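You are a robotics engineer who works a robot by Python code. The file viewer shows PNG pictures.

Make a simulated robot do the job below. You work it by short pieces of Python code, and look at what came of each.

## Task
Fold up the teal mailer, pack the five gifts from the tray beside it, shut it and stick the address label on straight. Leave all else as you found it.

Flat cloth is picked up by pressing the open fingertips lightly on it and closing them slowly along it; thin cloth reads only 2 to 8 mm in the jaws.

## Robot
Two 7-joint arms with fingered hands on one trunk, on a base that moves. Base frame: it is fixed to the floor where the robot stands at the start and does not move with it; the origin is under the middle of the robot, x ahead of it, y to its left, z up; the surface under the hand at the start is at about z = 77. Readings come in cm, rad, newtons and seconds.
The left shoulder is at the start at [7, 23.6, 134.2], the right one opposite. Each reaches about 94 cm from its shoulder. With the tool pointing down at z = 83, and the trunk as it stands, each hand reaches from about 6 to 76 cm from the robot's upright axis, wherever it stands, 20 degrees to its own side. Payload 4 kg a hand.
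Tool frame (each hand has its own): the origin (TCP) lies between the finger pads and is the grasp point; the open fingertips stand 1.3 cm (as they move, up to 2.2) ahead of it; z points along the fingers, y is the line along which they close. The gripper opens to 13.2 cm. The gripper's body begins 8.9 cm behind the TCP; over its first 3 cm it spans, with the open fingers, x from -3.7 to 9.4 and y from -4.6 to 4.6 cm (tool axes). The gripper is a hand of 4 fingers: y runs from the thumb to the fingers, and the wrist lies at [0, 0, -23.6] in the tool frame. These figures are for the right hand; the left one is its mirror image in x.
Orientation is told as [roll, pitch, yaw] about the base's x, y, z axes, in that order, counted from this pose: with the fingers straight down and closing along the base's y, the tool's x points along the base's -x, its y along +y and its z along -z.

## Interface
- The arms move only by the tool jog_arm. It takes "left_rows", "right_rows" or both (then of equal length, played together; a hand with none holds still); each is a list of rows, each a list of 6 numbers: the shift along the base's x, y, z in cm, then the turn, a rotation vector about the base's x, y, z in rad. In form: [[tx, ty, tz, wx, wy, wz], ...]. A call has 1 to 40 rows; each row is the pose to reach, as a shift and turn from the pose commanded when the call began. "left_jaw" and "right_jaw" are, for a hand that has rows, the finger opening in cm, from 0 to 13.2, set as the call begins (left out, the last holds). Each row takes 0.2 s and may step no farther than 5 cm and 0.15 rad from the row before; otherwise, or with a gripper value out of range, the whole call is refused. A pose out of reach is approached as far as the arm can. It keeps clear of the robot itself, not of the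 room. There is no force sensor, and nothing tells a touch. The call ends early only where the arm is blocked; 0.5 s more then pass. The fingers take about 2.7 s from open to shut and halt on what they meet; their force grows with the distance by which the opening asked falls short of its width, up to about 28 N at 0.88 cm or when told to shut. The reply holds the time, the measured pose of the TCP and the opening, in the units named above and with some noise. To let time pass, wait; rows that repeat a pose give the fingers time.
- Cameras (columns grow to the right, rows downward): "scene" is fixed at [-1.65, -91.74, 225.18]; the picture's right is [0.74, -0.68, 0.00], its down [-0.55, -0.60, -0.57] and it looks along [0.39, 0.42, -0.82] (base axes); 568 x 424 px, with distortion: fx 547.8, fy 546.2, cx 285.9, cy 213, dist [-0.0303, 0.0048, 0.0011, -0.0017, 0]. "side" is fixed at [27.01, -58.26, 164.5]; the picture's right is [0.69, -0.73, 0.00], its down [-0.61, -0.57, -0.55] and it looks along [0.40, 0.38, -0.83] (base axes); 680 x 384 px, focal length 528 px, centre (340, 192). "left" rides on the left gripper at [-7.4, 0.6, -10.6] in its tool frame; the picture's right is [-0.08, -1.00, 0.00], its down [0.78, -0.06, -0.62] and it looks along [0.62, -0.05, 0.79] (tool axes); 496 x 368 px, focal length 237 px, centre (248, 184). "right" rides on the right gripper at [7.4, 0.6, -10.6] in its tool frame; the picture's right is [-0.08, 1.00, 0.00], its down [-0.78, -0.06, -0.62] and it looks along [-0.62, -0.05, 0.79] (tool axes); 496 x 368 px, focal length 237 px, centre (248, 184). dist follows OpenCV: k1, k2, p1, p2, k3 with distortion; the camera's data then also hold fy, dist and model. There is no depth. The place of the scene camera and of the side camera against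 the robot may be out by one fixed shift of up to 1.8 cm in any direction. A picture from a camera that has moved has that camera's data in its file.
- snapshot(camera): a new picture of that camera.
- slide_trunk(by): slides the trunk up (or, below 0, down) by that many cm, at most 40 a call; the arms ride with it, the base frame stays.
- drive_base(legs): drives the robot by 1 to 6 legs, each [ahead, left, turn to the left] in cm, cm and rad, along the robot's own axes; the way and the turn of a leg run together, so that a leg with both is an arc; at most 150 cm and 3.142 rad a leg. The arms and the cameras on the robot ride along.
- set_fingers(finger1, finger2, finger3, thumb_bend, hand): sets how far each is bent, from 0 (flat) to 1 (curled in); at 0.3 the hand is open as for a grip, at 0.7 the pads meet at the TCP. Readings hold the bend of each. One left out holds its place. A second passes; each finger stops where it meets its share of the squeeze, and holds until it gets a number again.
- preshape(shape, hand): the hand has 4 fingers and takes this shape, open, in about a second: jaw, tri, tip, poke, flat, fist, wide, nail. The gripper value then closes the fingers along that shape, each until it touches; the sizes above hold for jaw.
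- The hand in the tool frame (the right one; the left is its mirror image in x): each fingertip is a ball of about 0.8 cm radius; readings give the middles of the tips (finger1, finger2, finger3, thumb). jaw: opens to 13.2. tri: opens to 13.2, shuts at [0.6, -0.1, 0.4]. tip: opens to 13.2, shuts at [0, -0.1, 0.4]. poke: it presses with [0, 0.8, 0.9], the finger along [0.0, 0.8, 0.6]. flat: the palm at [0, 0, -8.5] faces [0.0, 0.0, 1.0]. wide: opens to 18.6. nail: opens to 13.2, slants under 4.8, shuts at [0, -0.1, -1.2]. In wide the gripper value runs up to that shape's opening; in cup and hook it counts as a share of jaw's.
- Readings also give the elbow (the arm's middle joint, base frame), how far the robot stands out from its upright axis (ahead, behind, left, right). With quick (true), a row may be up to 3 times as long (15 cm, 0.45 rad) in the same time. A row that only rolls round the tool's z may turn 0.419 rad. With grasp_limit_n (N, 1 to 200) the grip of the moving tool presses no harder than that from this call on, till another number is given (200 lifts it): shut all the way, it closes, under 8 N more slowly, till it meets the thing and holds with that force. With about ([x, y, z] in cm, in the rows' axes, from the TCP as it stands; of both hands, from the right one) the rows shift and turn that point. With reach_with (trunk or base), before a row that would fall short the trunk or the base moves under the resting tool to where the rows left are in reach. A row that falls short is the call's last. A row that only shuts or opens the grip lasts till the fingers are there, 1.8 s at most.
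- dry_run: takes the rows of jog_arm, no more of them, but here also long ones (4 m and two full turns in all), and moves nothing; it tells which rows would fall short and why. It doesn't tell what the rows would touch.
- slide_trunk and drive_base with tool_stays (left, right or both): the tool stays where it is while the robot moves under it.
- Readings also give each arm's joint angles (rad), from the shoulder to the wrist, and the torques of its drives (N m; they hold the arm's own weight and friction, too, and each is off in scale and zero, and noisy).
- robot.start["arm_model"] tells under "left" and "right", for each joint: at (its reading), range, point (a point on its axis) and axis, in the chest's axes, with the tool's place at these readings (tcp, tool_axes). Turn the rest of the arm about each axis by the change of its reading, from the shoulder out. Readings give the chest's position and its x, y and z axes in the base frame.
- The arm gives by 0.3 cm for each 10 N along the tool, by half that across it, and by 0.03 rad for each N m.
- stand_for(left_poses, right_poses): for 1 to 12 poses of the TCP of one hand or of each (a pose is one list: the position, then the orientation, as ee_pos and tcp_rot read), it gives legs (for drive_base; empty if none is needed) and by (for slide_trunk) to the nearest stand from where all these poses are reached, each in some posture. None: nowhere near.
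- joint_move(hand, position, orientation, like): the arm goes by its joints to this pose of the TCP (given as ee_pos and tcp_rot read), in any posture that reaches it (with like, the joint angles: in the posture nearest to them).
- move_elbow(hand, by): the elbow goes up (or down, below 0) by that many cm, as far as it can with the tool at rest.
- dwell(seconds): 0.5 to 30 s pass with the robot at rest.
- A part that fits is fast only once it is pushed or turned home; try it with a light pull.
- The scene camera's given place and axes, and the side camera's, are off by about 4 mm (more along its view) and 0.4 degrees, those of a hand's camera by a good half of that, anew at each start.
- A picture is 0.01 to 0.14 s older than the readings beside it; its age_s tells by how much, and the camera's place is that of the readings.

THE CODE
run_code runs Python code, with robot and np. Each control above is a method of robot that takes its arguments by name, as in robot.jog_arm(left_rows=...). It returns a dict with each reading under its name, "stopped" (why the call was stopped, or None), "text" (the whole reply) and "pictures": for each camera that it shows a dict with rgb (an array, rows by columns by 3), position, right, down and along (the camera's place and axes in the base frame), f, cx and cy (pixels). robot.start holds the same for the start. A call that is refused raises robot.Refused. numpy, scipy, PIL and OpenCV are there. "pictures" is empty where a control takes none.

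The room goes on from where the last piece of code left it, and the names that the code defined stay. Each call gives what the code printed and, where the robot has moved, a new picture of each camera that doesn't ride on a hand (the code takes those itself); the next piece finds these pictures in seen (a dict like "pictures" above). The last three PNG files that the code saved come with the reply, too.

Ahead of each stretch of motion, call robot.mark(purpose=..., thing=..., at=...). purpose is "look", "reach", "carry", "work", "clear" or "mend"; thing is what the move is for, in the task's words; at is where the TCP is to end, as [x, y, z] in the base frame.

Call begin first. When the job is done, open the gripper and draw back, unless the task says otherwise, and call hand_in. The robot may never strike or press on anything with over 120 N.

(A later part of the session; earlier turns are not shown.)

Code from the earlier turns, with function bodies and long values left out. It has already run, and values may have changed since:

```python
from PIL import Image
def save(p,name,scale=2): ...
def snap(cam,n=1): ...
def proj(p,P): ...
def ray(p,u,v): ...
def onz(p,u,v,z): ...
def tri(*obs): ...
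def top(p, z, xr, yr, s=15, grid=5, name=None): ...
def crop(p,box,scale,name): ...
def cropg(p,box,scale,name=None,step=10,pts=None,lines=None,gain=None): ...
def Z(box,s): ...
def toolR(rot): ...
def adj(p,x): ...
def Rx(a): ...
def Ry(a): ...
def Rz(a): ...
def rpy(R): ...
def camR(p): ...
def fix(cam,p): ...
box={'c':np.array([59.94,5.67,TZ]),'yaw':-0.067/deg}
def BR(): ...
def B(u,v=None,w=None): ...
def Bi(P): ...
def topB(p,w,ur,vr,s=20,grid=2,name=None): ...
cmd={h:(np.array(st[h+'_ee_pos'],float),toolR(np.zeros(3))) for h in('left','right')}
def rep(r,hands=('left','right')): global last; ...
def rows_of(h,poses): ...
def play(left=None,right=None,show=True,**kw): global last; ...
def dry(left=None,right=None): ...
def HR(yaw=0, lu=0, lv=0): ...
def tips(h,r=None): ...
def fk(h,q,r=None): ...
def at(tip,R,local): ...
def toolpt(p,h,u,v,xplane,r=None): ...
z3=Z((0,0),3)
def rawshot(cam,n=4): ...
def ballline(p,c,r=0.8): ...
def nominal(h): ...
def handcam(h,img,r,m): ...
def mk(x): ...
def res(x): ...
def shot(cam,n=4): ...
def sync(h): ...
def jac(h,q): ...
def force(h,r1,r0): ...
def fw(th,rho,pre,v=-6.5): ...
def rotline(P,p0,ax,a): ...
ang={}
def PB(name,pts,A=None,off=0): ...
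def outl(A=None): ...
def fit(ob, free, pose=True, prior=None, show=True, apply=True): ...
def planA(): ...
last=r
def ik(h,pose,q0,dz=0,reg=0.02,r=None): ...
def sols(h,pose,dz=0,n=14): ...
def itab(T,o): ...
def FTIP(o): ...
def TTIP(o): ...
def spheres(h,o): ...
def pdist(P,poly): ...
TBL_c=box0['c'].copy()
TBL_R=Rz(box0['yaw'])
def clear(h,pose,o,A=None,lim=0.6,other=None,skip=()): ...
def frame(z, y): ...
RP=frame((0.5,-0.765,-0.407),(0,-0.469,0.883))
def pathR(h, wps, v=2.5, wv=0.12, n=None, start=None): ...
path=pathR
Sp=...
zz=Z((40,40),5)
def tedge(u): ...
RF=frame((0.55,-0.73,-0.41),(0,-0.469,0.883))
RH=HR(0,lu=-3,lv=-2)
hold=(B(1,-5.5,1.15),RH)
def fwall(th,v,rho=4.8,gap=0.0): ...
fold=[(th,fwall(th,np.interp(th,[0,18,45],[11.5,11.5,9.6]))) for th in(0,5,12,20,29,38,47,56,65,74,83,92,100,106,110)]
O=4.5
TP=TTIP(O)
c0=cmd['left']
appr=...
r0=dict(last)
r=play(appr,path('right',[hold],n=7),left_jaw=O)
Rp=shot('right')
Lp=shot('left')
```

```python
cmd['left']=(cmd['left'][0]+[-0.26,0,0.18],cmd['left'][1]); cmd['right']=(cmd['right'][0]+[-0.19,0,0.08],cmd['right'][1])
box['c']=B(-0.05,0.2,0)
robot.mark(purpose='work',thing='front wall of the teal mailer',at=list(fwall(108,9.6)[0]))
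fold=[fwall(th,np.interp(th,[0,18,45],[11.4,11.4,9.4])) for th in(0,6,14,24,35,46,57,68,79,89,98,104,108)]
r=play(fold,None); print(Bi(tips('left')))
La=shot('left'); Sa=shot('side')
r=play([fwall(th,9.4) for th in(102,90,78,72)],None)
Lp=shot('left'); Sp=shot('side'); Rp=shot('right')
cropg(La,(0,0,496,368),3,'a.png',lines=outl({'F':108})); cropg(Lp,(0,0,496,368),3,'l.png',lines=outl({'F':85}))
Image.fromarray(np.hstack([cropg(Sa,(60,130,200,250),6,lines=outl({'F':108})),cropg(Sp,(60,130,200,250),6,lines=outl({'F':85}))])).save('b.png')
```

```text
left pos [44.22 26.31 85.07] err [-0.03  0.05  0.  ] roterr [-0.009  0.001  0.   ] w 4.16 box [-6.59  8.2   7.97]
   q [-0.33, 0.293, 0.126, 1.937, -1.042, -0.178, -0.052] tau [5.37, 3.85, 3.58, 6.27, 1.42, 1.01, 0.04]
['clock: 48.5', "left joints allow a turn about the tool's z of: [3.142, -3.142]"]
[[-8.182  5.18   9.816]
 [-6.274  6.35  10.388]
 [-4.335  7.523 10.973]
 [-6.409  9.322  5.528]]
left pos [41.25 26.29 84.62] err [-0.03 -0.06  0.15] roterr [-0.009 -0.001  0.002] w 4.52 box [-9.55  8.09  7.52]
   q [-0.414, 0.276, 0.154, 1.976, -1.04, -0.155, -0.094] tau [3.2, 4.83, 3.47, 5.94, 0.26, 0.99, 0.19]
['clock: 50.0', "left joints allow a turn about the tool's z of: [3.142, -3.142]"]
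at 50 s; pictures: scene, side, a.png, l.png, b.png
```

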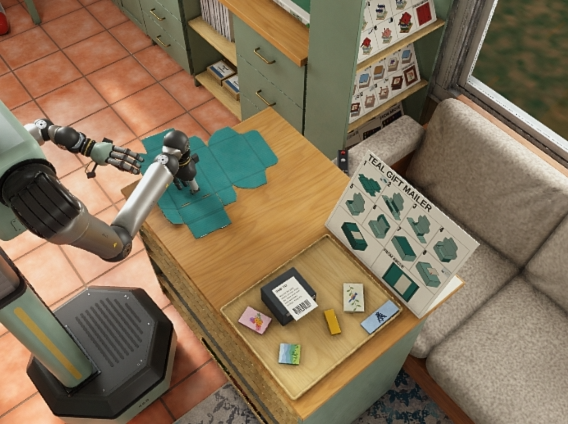

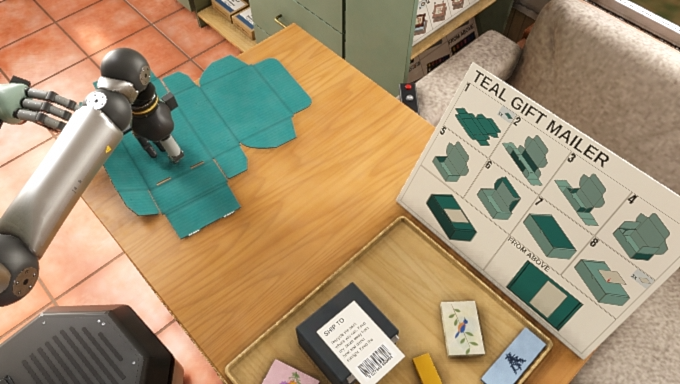

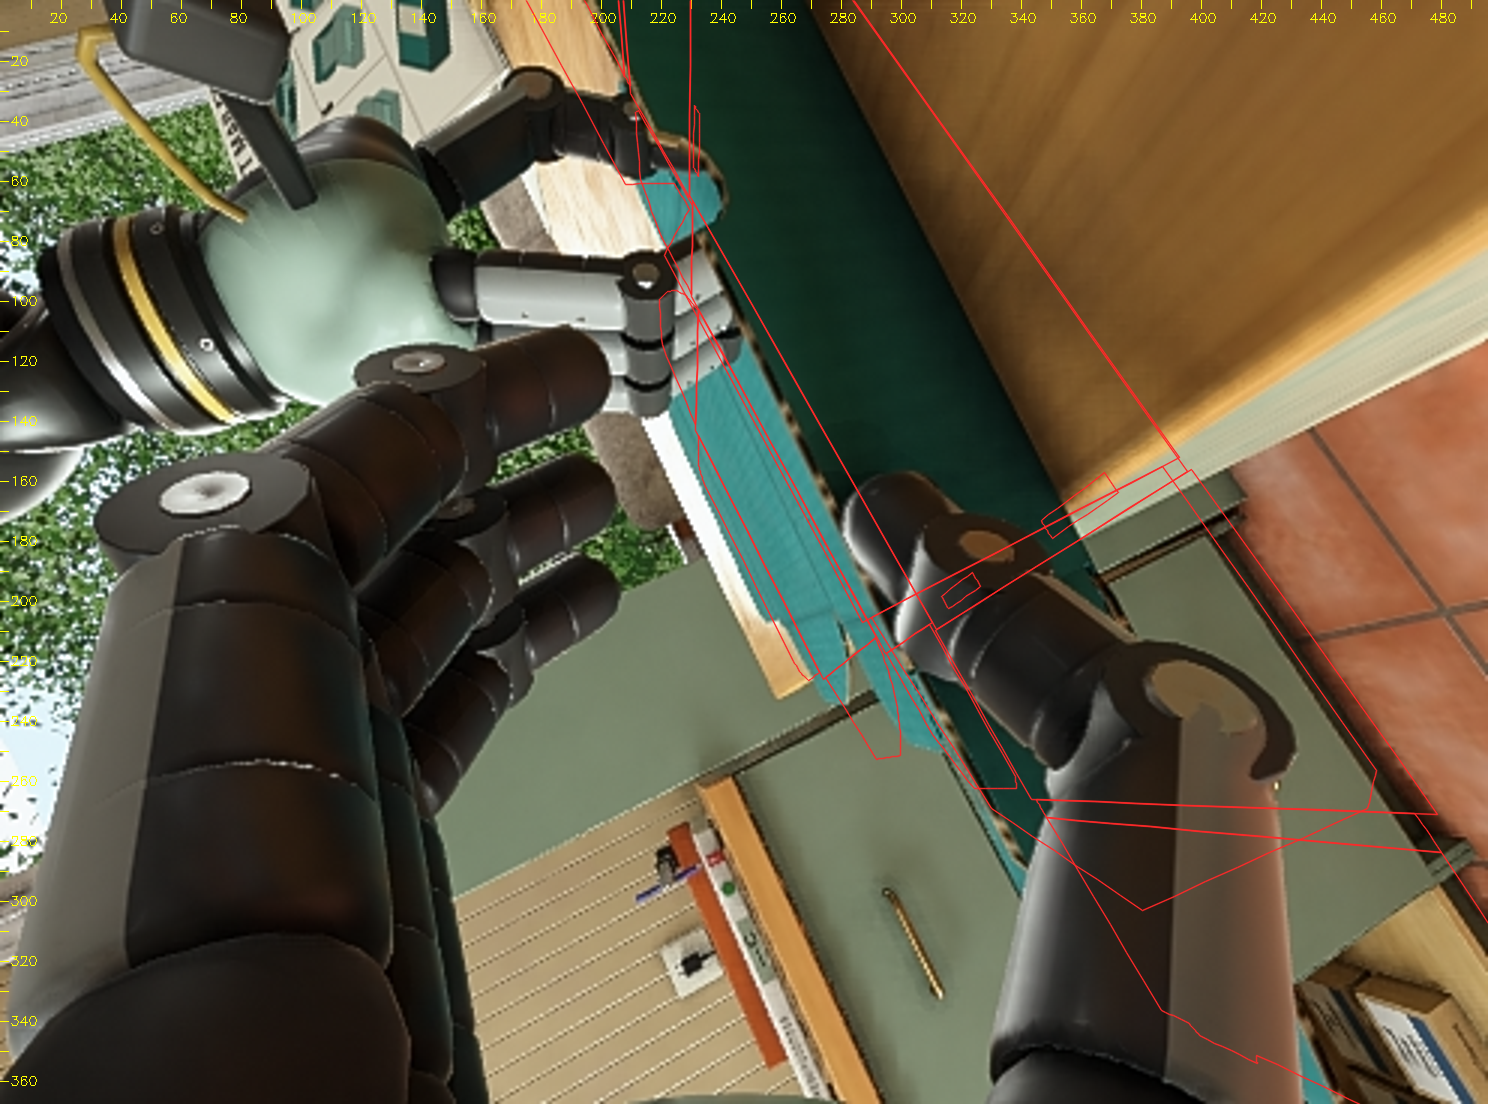

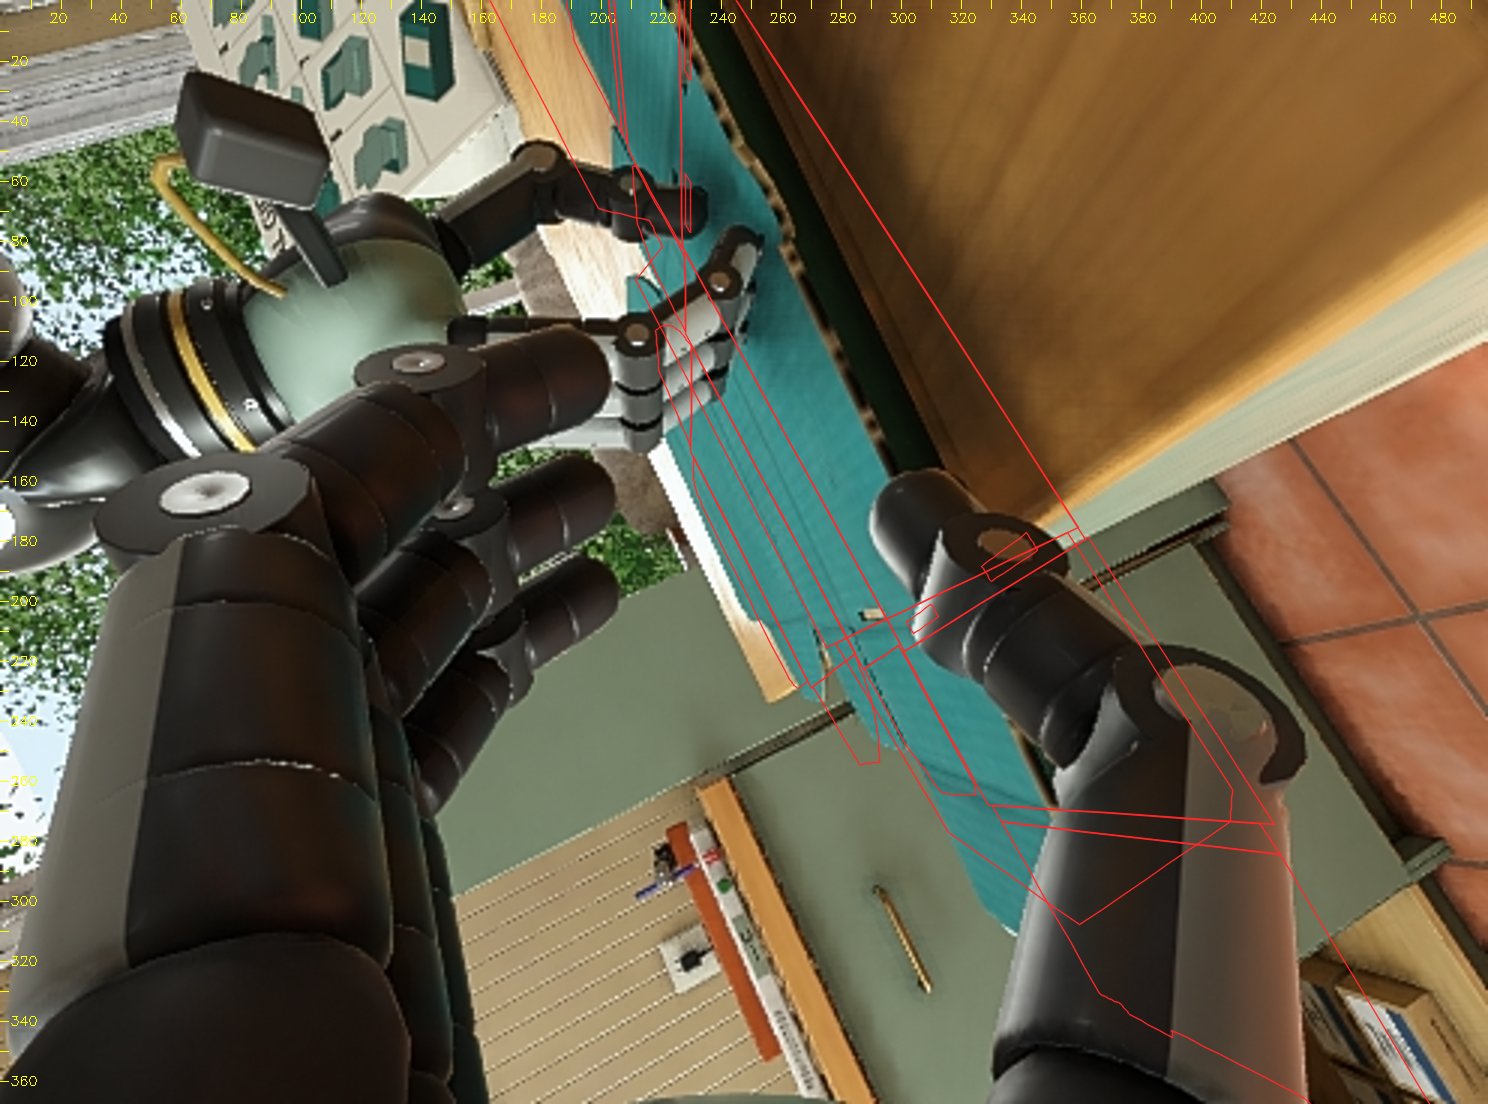

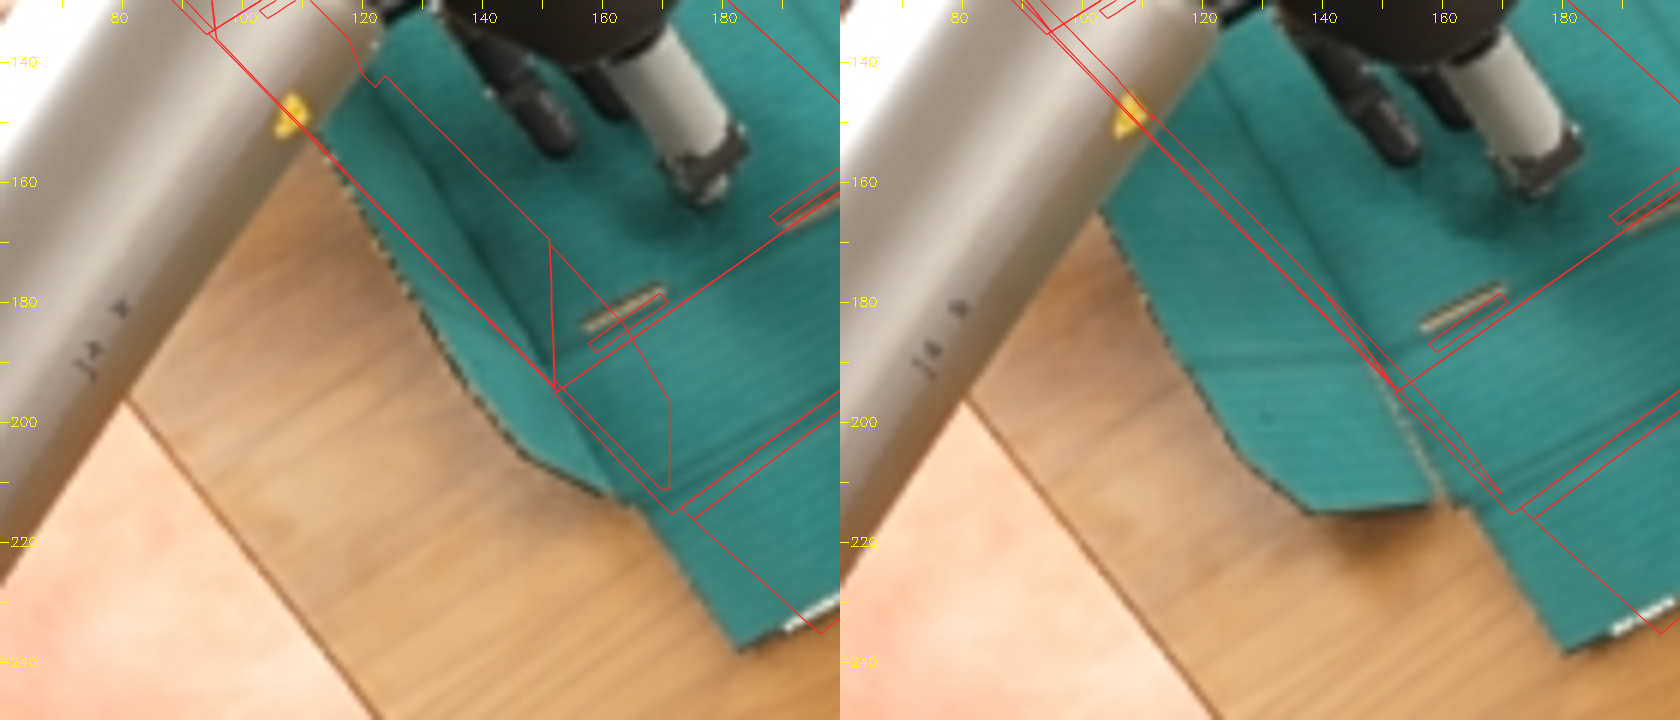

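```python
zz=Z((60,130),6); zb=lambda x,y: zz(x-840,y)
ang['F']=65
fit([(Sa,zz(740,652),'iR',(-6.3,-24.25)),(Sa,zz(585,330),'floor',(-5.1,-10.17)),(Sa,zz(664,290),'floor',(-2.25,-10.17)),(Sa,zz(520,458),'eFR',(-13.05,-14.5)),(Sa,zz(320,150),'F',[(-13.5,-10),(-13.5,10)]),(Sa,zz(400,280),'F',[(-13.5,-10),(-13.5,10)]),(La,z3(697,233),'F',(-13.5,1.1)),(La,z3(1020,865),'eFL',[(-13.3,10.5),(-13.05,14.5)])],['F'])
cropg(La,(0,0,496,368),3,'a.png',lines=outl())
ang['F']=35
fit([(Sp,zb(1566,655),'iR',(-6.3,-24.25)),(Sp,zb(1422,330),'floor',(-5.1,-10.17)),(Sp,zb(1504,289),'floor',(-2.25,-10.17)),(Sp,zb(1240,458),'eFR',(-13.05,-14.5)),(Sp,zb(1310,512),'eFR',(-11.65,-16.95)),(Sp,zb(1100,208),'F',[(-13.5,-10),(-13.5,10)]),(Lp,z3(880,440),'F',[(-13.5,-10),(-13.5,10)]),(Sp,(312,97),'tuck',(32.2,-8.5))],['F'])
cropg(Lp,(0,0,496,368),3,'l.png',lines=outl()); cropg(Sp,(60,40,340,250),5,'b.png',lines=outl())
print(Bi(tips('left')),Bi(tips('right')),last['right_ee_pos'],last['right_joint torques'])
```

```text
c [52.982 17.155 77.1  ] yaw -12.85 {'F': np.float64(64.9)} res [  0.9   0.9   2.3  -0.1   2.3  -0.1  -8.  -11.2  -1.5   0.   -0.3   0.   -0.3  -2.9  -1.2   0. ]
c [52.717 17.664 77.1  ] yaw -12.79 {'F': np.float64(36.5)} res [ 0.6 -0.4  0.2 -0.8 -0.2 -0.5  0.6 -0.4  1.2 -0.7  0.5  0.   0.2  0.  -1.9  3.6]
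[[-14.075   2.6     9.362]
 [-12.431   4.119   9.939]
 [-10.758   5.645  10.528]
 [-13.14    7.126   4.538]] [[-2.729 -3.844  0.996]
 [-0.468 -3.369  1.058]
 [ 1.751 -2.966  1.216]
 [ 0.243 -7.446  1.23 ]] [51.37, 12.33, 78.59] [9.46, -5.38, 1.59, 4.22, 0.18, -0.69, -0.07]
at 50 s; pictures: a.png, l.png, b.png
```

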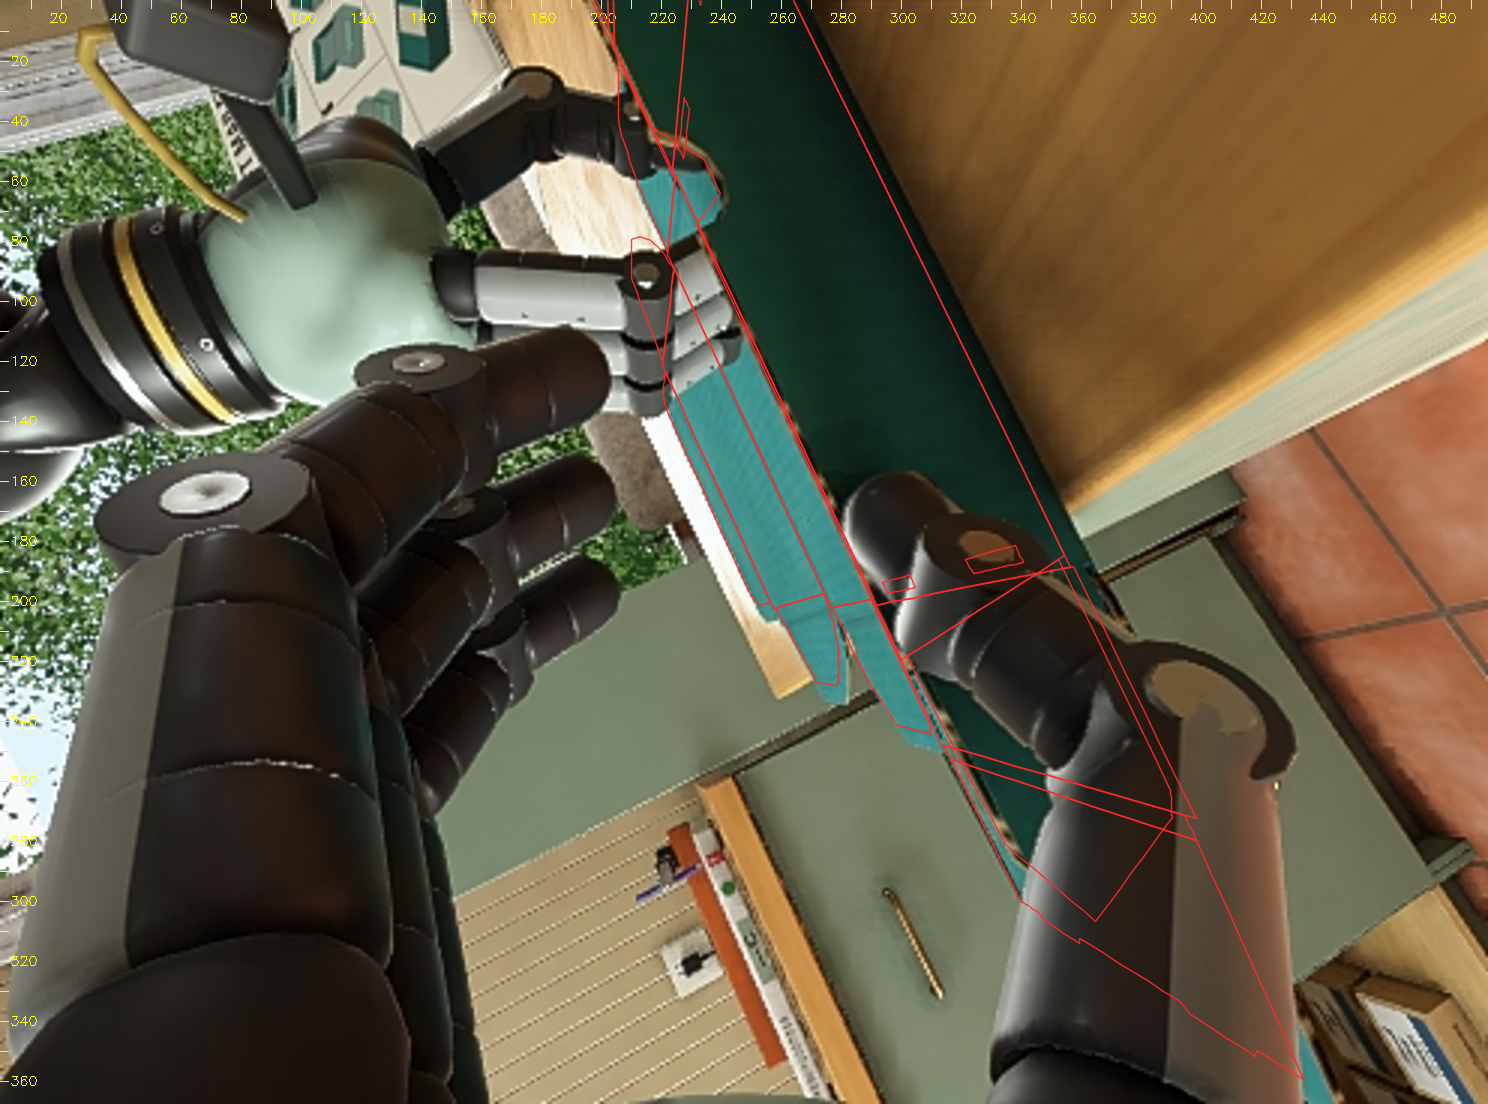

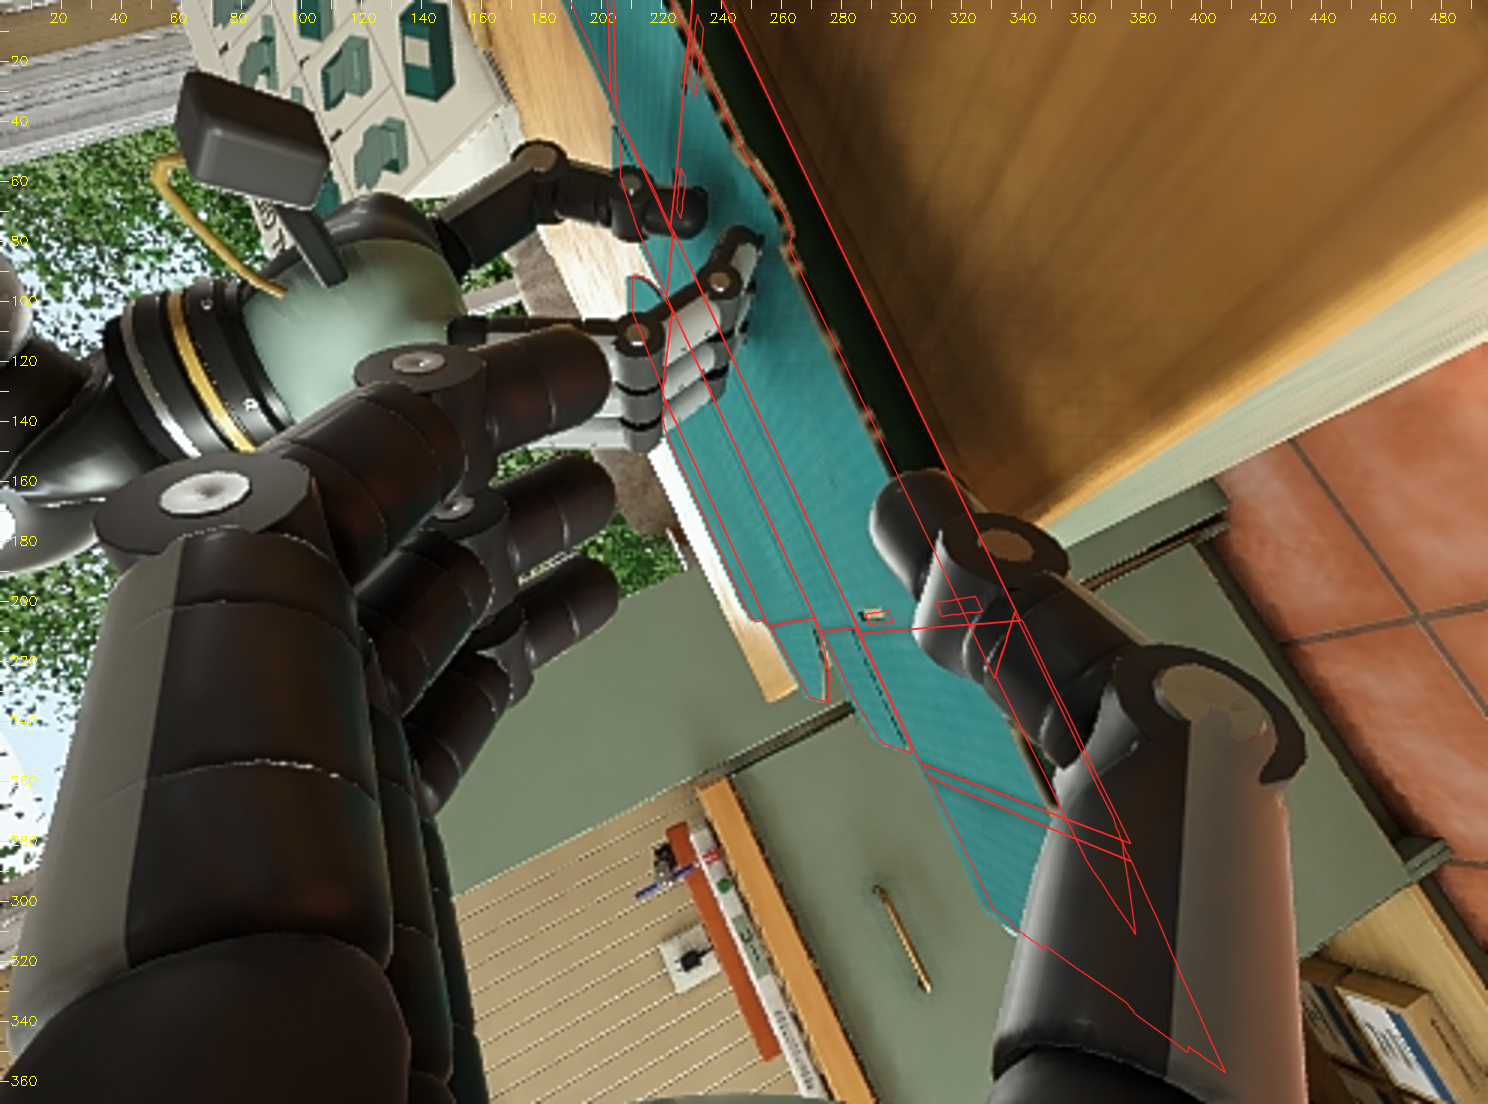

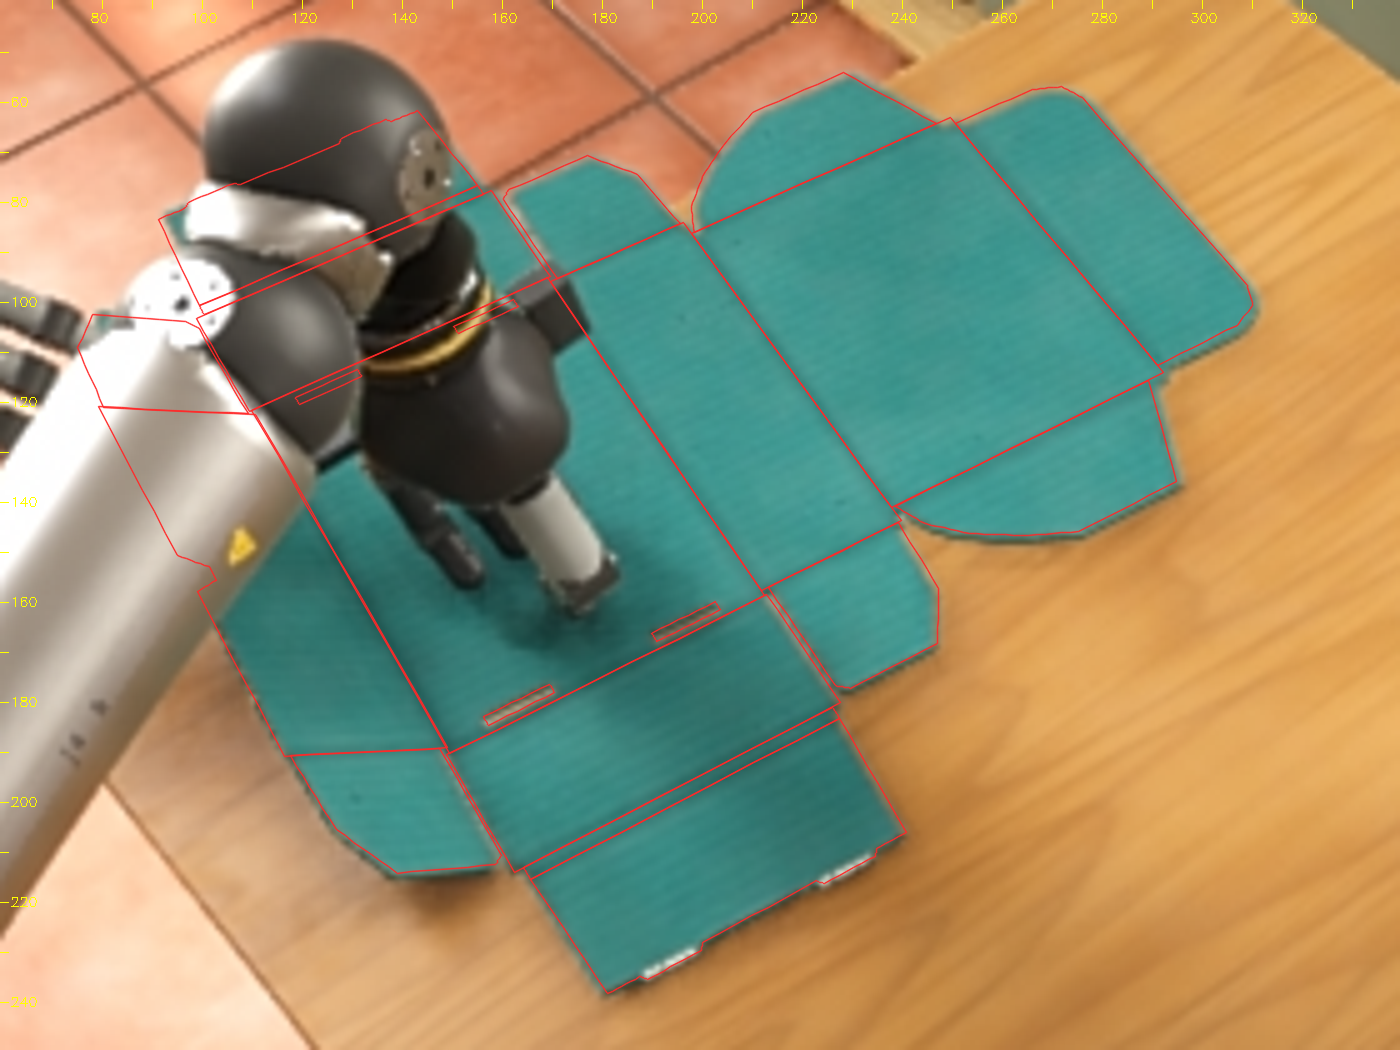

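```python
RH=HR(0); hold=(B(1.5,-2.3,0.8),RH)
def fwall(th,v,rho=5.3,gap=0.0):
    c=PB('F',[(-6.92-rho,v)],{'F':th},-(0.1+0.87+gap))[0]; return at(B(c),RF,TP)
c0=Bi(cmd['right'][0])
pr=path('right',[(B(c0[0]+0.1,c0[1]+0.3,2.3),HR(8,lu=-2,lv=-1)),(B(1.4,-2.5,2.3),RH),hold],n=11)
pl=path('left',[at(B(-13.7,7.3,3.0),RF,TP),fwall(36,7.5,gap=0.5)],n=8)
for p in pl: print(np.round(Bi(p[0]+p[1]@TP),1),clear('left',p,O,lim=0.4))
fold=[(th,fwall(th,7.5)) for th in(38,45,55,66,77,88,99,109,117,123,125)]
for th,p in fold: print(th,np.round(Bi(p[0]+p[1]@TP),1),clear('left',p,O,{'F':th},other=('right',hold,13.2),lim=0.2),{k:v for k,v in clear('right',hold,13.2,{'F':th},skip=('floor',),lim=1).items() if 'table' not in k})
d=dry(pl+[p for _,p in fold],pr)
```

```text
[-13.3   7.2   4.2] {'thtip/F': 0.1}
[-13.5   7.2   3.7] {'thtip/F': 0.4}
[-13.7   7.3   3.2] {}
[-13.7   7.3   2.9] {}
[-13.4   7.3   2.6] {}
[-12.9   7.4   2.3] {}
[-12.3   7.5   2.1] {}
[-12.1   7.5   2. ] {}
38 [-11.7   7.5   2.6] {'thdist/F': 0.16, 'thtip/F': -0.0} {'thdist/oR': 0.29, 'thtip/oR': 0.01}
45 [-11.4   7.5   3.2] {'thdist/F': 0.19, 'thtip/F': -0.0} {'thdist/oR': 0.29, 'thtip/oR': 0.01}
55 [-10.8   7.5   3.9] {'thtip/F': -0.0} {'thdist/oR': 0.29, 'thtip/oR': 0.01}
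66 [-10.    7.5   4.6] {'thtip/F': -0.0} {'thdist/oR': 0.29, 'thtip/oR': 0.01}
77 [-9.1  7.5  5.1] {'thtip/F': 0.0} {'thdist/oR': 0.29, 'thtip/oR': 0.01}
88 [-8.1  7.5  5.4] {'thtip/F': -0.0} {'thdist/oR': 0.29, 'thtip/oR': 0.01}
99 [-7.   7.5  5.5] {'thtip/F': -0.0, 'f1tip/other cam': 2.47} {'thdist/oR': 0.29, 'thtip/oR': 0.01}
109 [-6.1  7.5  5.4] {'thtip/F': 0.0, 'f1tip/other cam': 2.23} {'thdist/oR': 0.29, 'thtip/oR': 0.01}
117 [-5.4  7.5  5.3] {'thtip/F': -0.0, 'f1dist/other cam': 2.17} {'thdist/oR': 0.29, 'thtip/oR': 0.01}
123 [-4.8  7.5  5.1] {'thtip/F': -0.0, 'f1dist/other cam': 2.19} {'thdist/oR': 0.29, 'thtip/oR': 0.01}
125 [-4.7  7.5  5. ] {'thtip/F': -0.0, 'f1dist/other cam': 2.2} {'thdist/oR': 0.29, 'thtip/oR': 0.01}
right hand would fall short: row 10, 11, 12, 13, 14, 15, 16, 17, 18, 19 (row 10: the arm would meet the robot's body; short by 0.6 cm and 0.0 rad; another posture of the arm reaches the last pose; with reach_with the robot looks for a place from which the rows are in reach)
left fingertips at the last pose, as now bent (base frame): [[47.9, 21.9, 86.9], [49.8, 22.9, 87.5], [51.8, 24.0, 88.1], [49.8, 26.0, 82.0]]
right fingertips at the last pose, as now bent (base frame): [[51.9, 17.6, 77.5], [54.1, 17.1, 77.4], [56.4, 16.6, 77.4], [53.2, 13.1, 77.7]]
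at 50 s; pictures: scene, side
```

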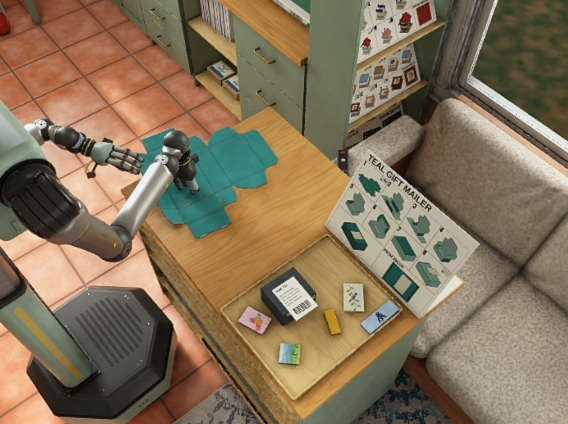

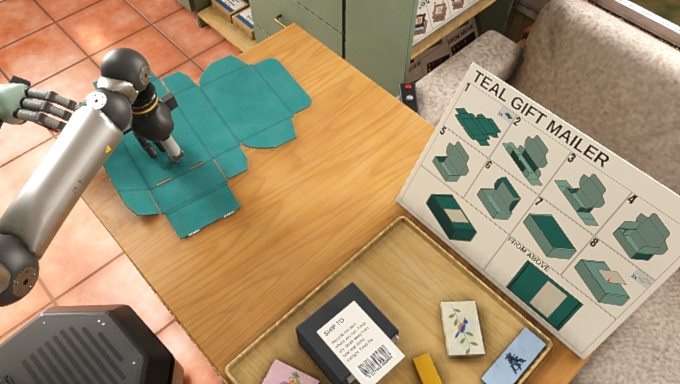

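```python
print(last['right_joint angles'],last['right_elbow'])
for lu,lv in((-6,-1),(-10,-1.5),(-15,-2.3),(-20,-3)):
    RH=HR(0,lu=lu,lv=lv); f1=FTIP(13.2)+[2.3,0,0]
    hold=at(B(0.3,5.0,0.3),RH,f1)
    pr=path('right',[(B(c0[0]+0.1,c0[1]+0.3,2.4),HR(8,lu=-4,lv=-1)),(hold[0]+[0,0,1.5],RH),hold],n=11)
    print(lu,np.round(Bi(hold[0]+RH@TTIP(13.2)),2)); d=robot.dry_run(right_rows=rows_of('right',pr)); print(d['text'][:230])
sols('right',hold)
```

```text
[0.223, -0.122, -0.384, 1.541, -0.098, -1.735, -1.042] [17.47, -3.23, 97.55]
-6 [ 2.61 -9.94  0.31]
every row is in reach
right fingertips at the last pose, as now bent (base frame): [[53.0, 17.3, 77.4], [55.2, 16.8, 77.5], [57.4, 16.3, 77.7], [54.3, 12.8, 77.7]]
-10 [ 2.63 -9.94  0.34]
every row is in reach
right fingertips at the last pose, as now bent (base frame): [[53.0, 17.3, 77.3], [55.2, 16.8, 77.6], [57.4, 16.3, 78.0], [54.3, 12.8, 77.8]]
-15 [ 2.67 -9.93  0.35]
every row is in reach
right fingertips at the last pose, as now bent (base frame): [[53.0, 17.3, 77.2], [55.2, 16.8, 77.7], [57.4, 16.3, 78.3], [54.2, 12.8, 77.9]]
-20 [ 2.72 -9.92  0.38]
every row is in reach
right fingertips at the last pose, as now bent (base frame): [[53.0, 17.3, 77.2], [55.2, 16.8, 77.9], [57.3, 16.3, 78.7], [54.2, 12.8, 78.0]]
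   [ 0.32  0.07 -0.72  1.54 -0.17 -1.48 -0.47] [20. -9. 98.]
   [ 0.35  0.08 -0.7   1.52 -0.44 -1.48 -0.23] [21. -9. 98.]
   [ 0.29 -0.03 -0.8   1.49  0.72 -1.46 -1.28] [19. -5. 98.]
   [ 0.3   0.06 -0.75  1.54  0.04 -1.48 -0.65] [19. -8. 98.]
   [ 0.29  0.02 -0.79  1.52  0.45 -1.48 -1.02] [19. -7. 98.]
   [ 0.28 -0.13 -0.76  1.43  1.05 -1.39 -1.64] [19. -2. 98.]
   [ 0.29 -0.05 -0.8   1.47  0.81 -1.44 -1.37] [19. -4. 98.]
   [ 0.36  0.08 -0.69  1.52 -0.51 -1.47 -0.16] [21. -9. 99.]
   [ 0.36  0.08 -0.69  1.51 -0.55 -1.47 -0.12] [21. -9. 99.]
   [ 0.61  0.14 -0.88  1.38 -1.22 -1.28  0.69] [ 28. -11. 103.]
   [ 0.68  0.16 -0.98  1.37 -1.26 -1.21  0.81] [ 30. -11. 104.]
   [ 0.69  0.16 -0.99  1.37 -1.27 -1.19  0.83] [ 30. -11. 105.]
at 50 s; pictures: scene, side
```

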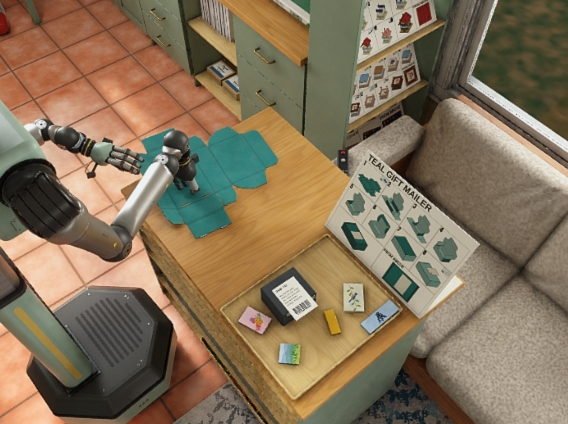

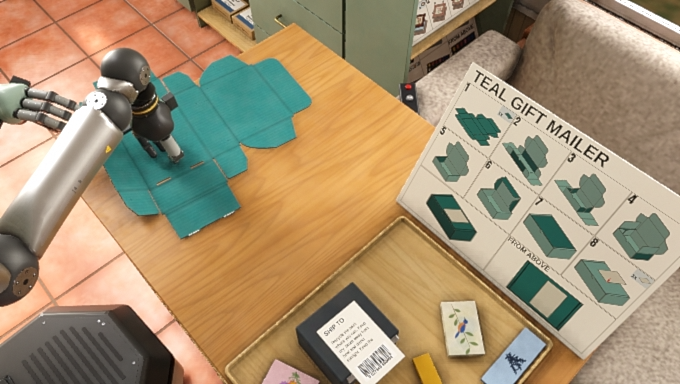

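```python
RH=HR(0,lu=-7,lv=-1); hold=at(B(0.2,5.2,0.15),RH,f1)
pr=path('right',[(B(c0[0]+0.1,c0[1]+0.3,2.4),HR(8,lu=-4,lv=-1)),(hold[0]+[0,0,1.7],RH)],n=10); pr+=path('right',[hold],n=4,start=pr[-1])
robot.mark(purpose='mend',thing='wider hold on the floor panel of the teal mailer',at=list(hold[0]))
d=robot.dry_run(left_rows=rows_of('left',pl+[pl[-1]]*6),right_rows=rows_of('right',pr)); print(d['text'][:200])
r=play(pl,pr,right_jaw=13.2); print(Bi(tips('left')),Bi(tips('right')))
Rp=shot('right'); cropg(Rp,(0,0,496,368),3,'r.png',lines=outl())
```

```text
every row is in reach
left fingertips at the last pose, as now bent (base frame): [[40.7, 23.5, 84.0], [42.6, 24.6, 84.6], [44.6, 25.6, 85.2], [42.6, 27.7, 79.1]]
right fingertips at the last pose, as
left pos [42.26 26.43 82.04] err [-0.11  0.02 -0.09] roterr [-0.011 -0.002 -0.   ] w 4.51 box [-12.14   6.23   4.94]
   q [-0.372, 0.276, 0.124, 1.874, -1.016, -0.134, -0.155] tau [3.67, 4.86, 3.48, 5.52, 0.02, 0.81, 0.2]
right pos [54.68 14.88 78.54] err [ 0.07 -0.1   0.66] roterr [ 0.005  0.002 -0.   ] w 13.18 box [ 2.53 -2.28  1.44]
   q [0.333, -0.115, -0.513, 1.403, -0.002, -1.646, -0.824] tau [9.19, -5.91, 1.87, 2.34, 0.17, -0.11, -0.03]
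['clock: 53.3', "left joints allow a turn about the tool's z of: [3.142, -3.316]", "right joints allow a turn about the tool's z of: [1.396, -3.491]"]
[[-13.132   2.966   6.785]
 [-11.485   4.481   7.362]
 [ -9.809   6.004   7.951]
 [-12.292   7.625   1.92 ]] [[ 0.292  5.211  0.834]
 [ 2.601  5.132  0.987]
 [ 4.885  5.22   1.252]
 [ 2.564 -9.853  1.035]]
at 53 s; pictures: scene, side, r.png
```

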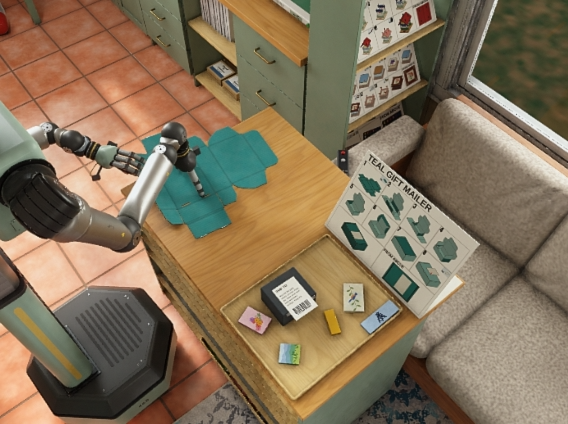

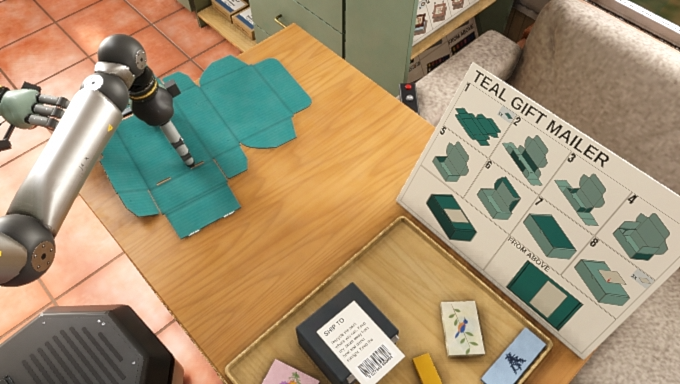

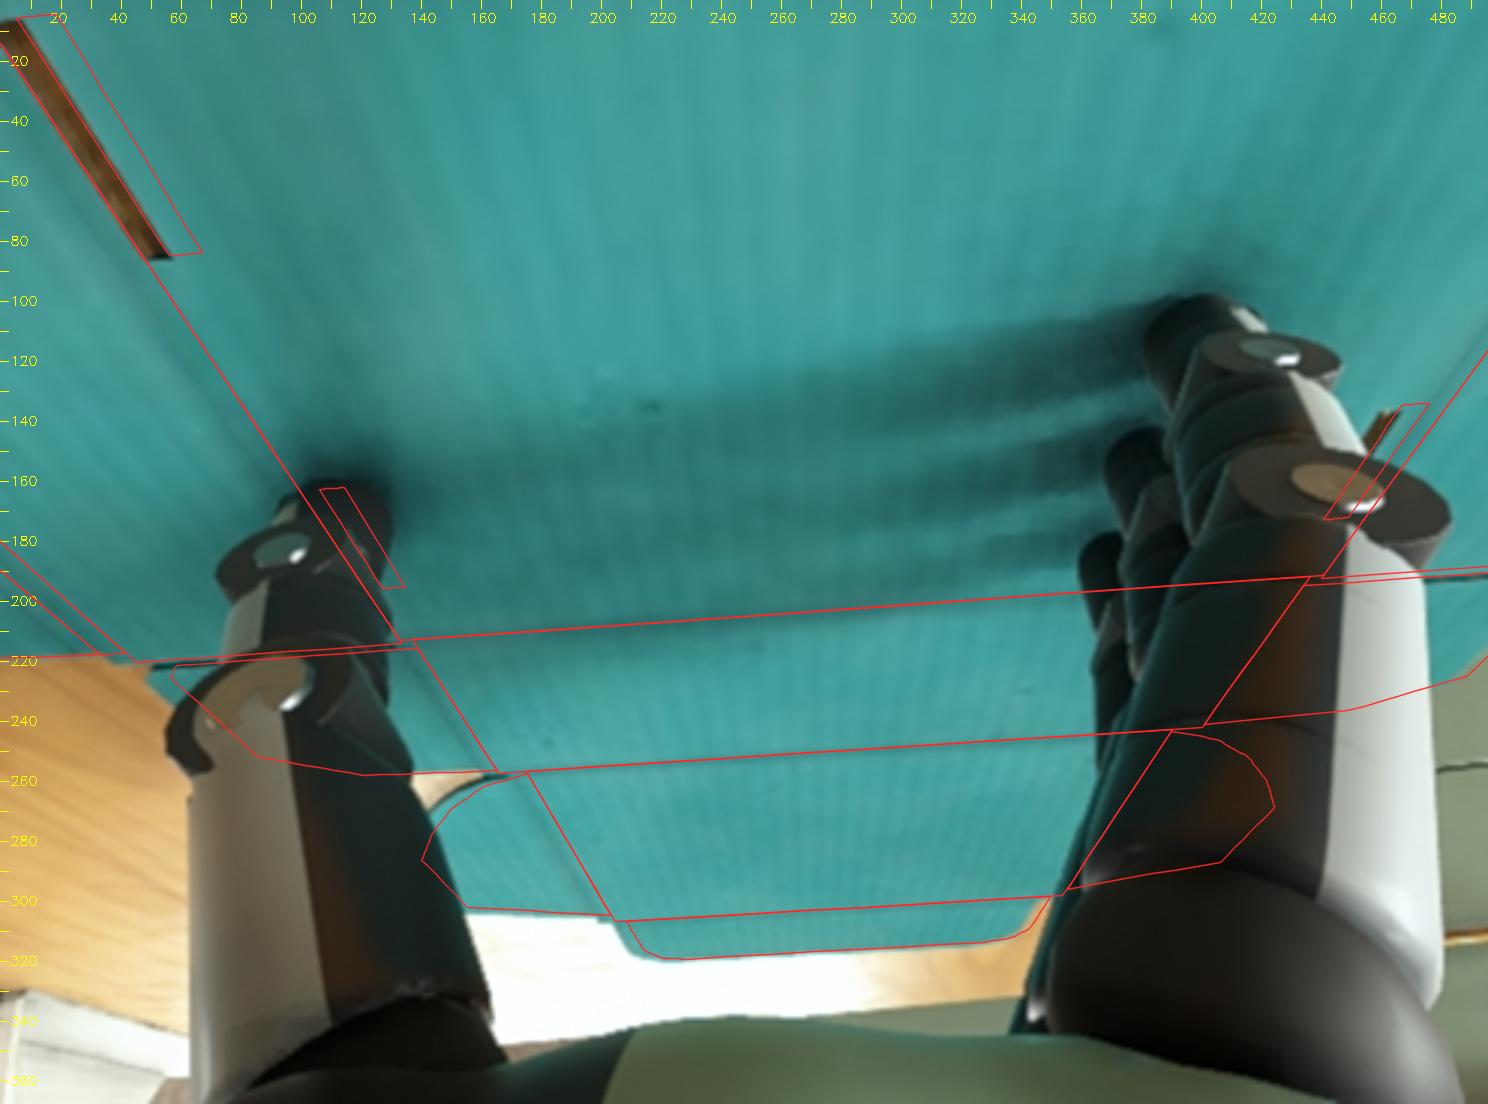

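```python
box['c']=B(0.08,-0.4,0)
robot.mark(purpose='work',thing='front wall of the teal mailer',at=list(fwall(125,7.5)[0]))
r0=dict(last)
r=play([fwall(th,7.6) for th in(38,45,55,66,77,88,99,109,117,123,126)],None); print(Bi(tips('left')),force('left',r,r0))
La=shot('left'); Sa=shot('side'); Ra=shot('right')
r=play([fwall(th,7.6,rho=5.3) for th in(120,108,94,82,76)],None); print(Bi(tips('left')),force('left',r,r0))
Lp=shot('left'); Sp=shot('side'); Rp=shot('right')
cropg(La,(0,0,496,368),3,'a.png',lines=outl({'F':122})); cropg(Lp,(0,0,496,368),3,'l.png',lines=outl({'F':88}))
Image.fromarray(np.hstack([cropg(Sa,(80,110,220,250),6,lines=outl({'F':122})),cropg(Sp,(80,110,220,250),6,lines=outl({'F':88}))])).save('b.png')
```

```text
left pos [49.69 24.36 85.05] err [ 0.01 -0.08 -0.01] roterr [-0.012  0.004 -0.004] w 4.38 box [-4.51  6.26  7.95]
   q [-0.161, 0.265, 0.058, 1.813, -1.038, -0.234, -0.044] tau [9.4, 3.97, 4.53, 6.35, 2.02, 0.87, -0.01]
['clock: 56.0', "left joints allow a turn about the tool's z of: [3.316, -3.142]"]
[[-5.508  3.001  9.809]
 [-3.853  4.511 10.373]
 [-2.168  6.03  10.948]
 [-4.651  7.481  5.178]] [-10.375   3.049   0.558]
left pos [45.28 25.31 85.07] err [ 0.04 -0.14 -0.04] roterr [-0.009 -0.001  0.   ] w 4.71 box [-9.03  6.21  7.97]
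   q [-0.293, 0.281, 0.099, 1.915, -1.031, -0.199, -0.056] tau [4.88, 4.27, 3.51, 5.84, 0.43, 0.9, 0.08]
['clock: 57.5', "left joints allow a turn about the tool's z of: [3.316, -3.142]"]
[[-10.015   2.939   9.812]
 [ -8.368   4.454  10.389]
 [ -6.692   5.977  10.978]
 [ -9.03    7.616   4.723]] [-2.548  1.407  0.188]
at 57 s; pictures: scene, side, a.png, l.png, b.png
```

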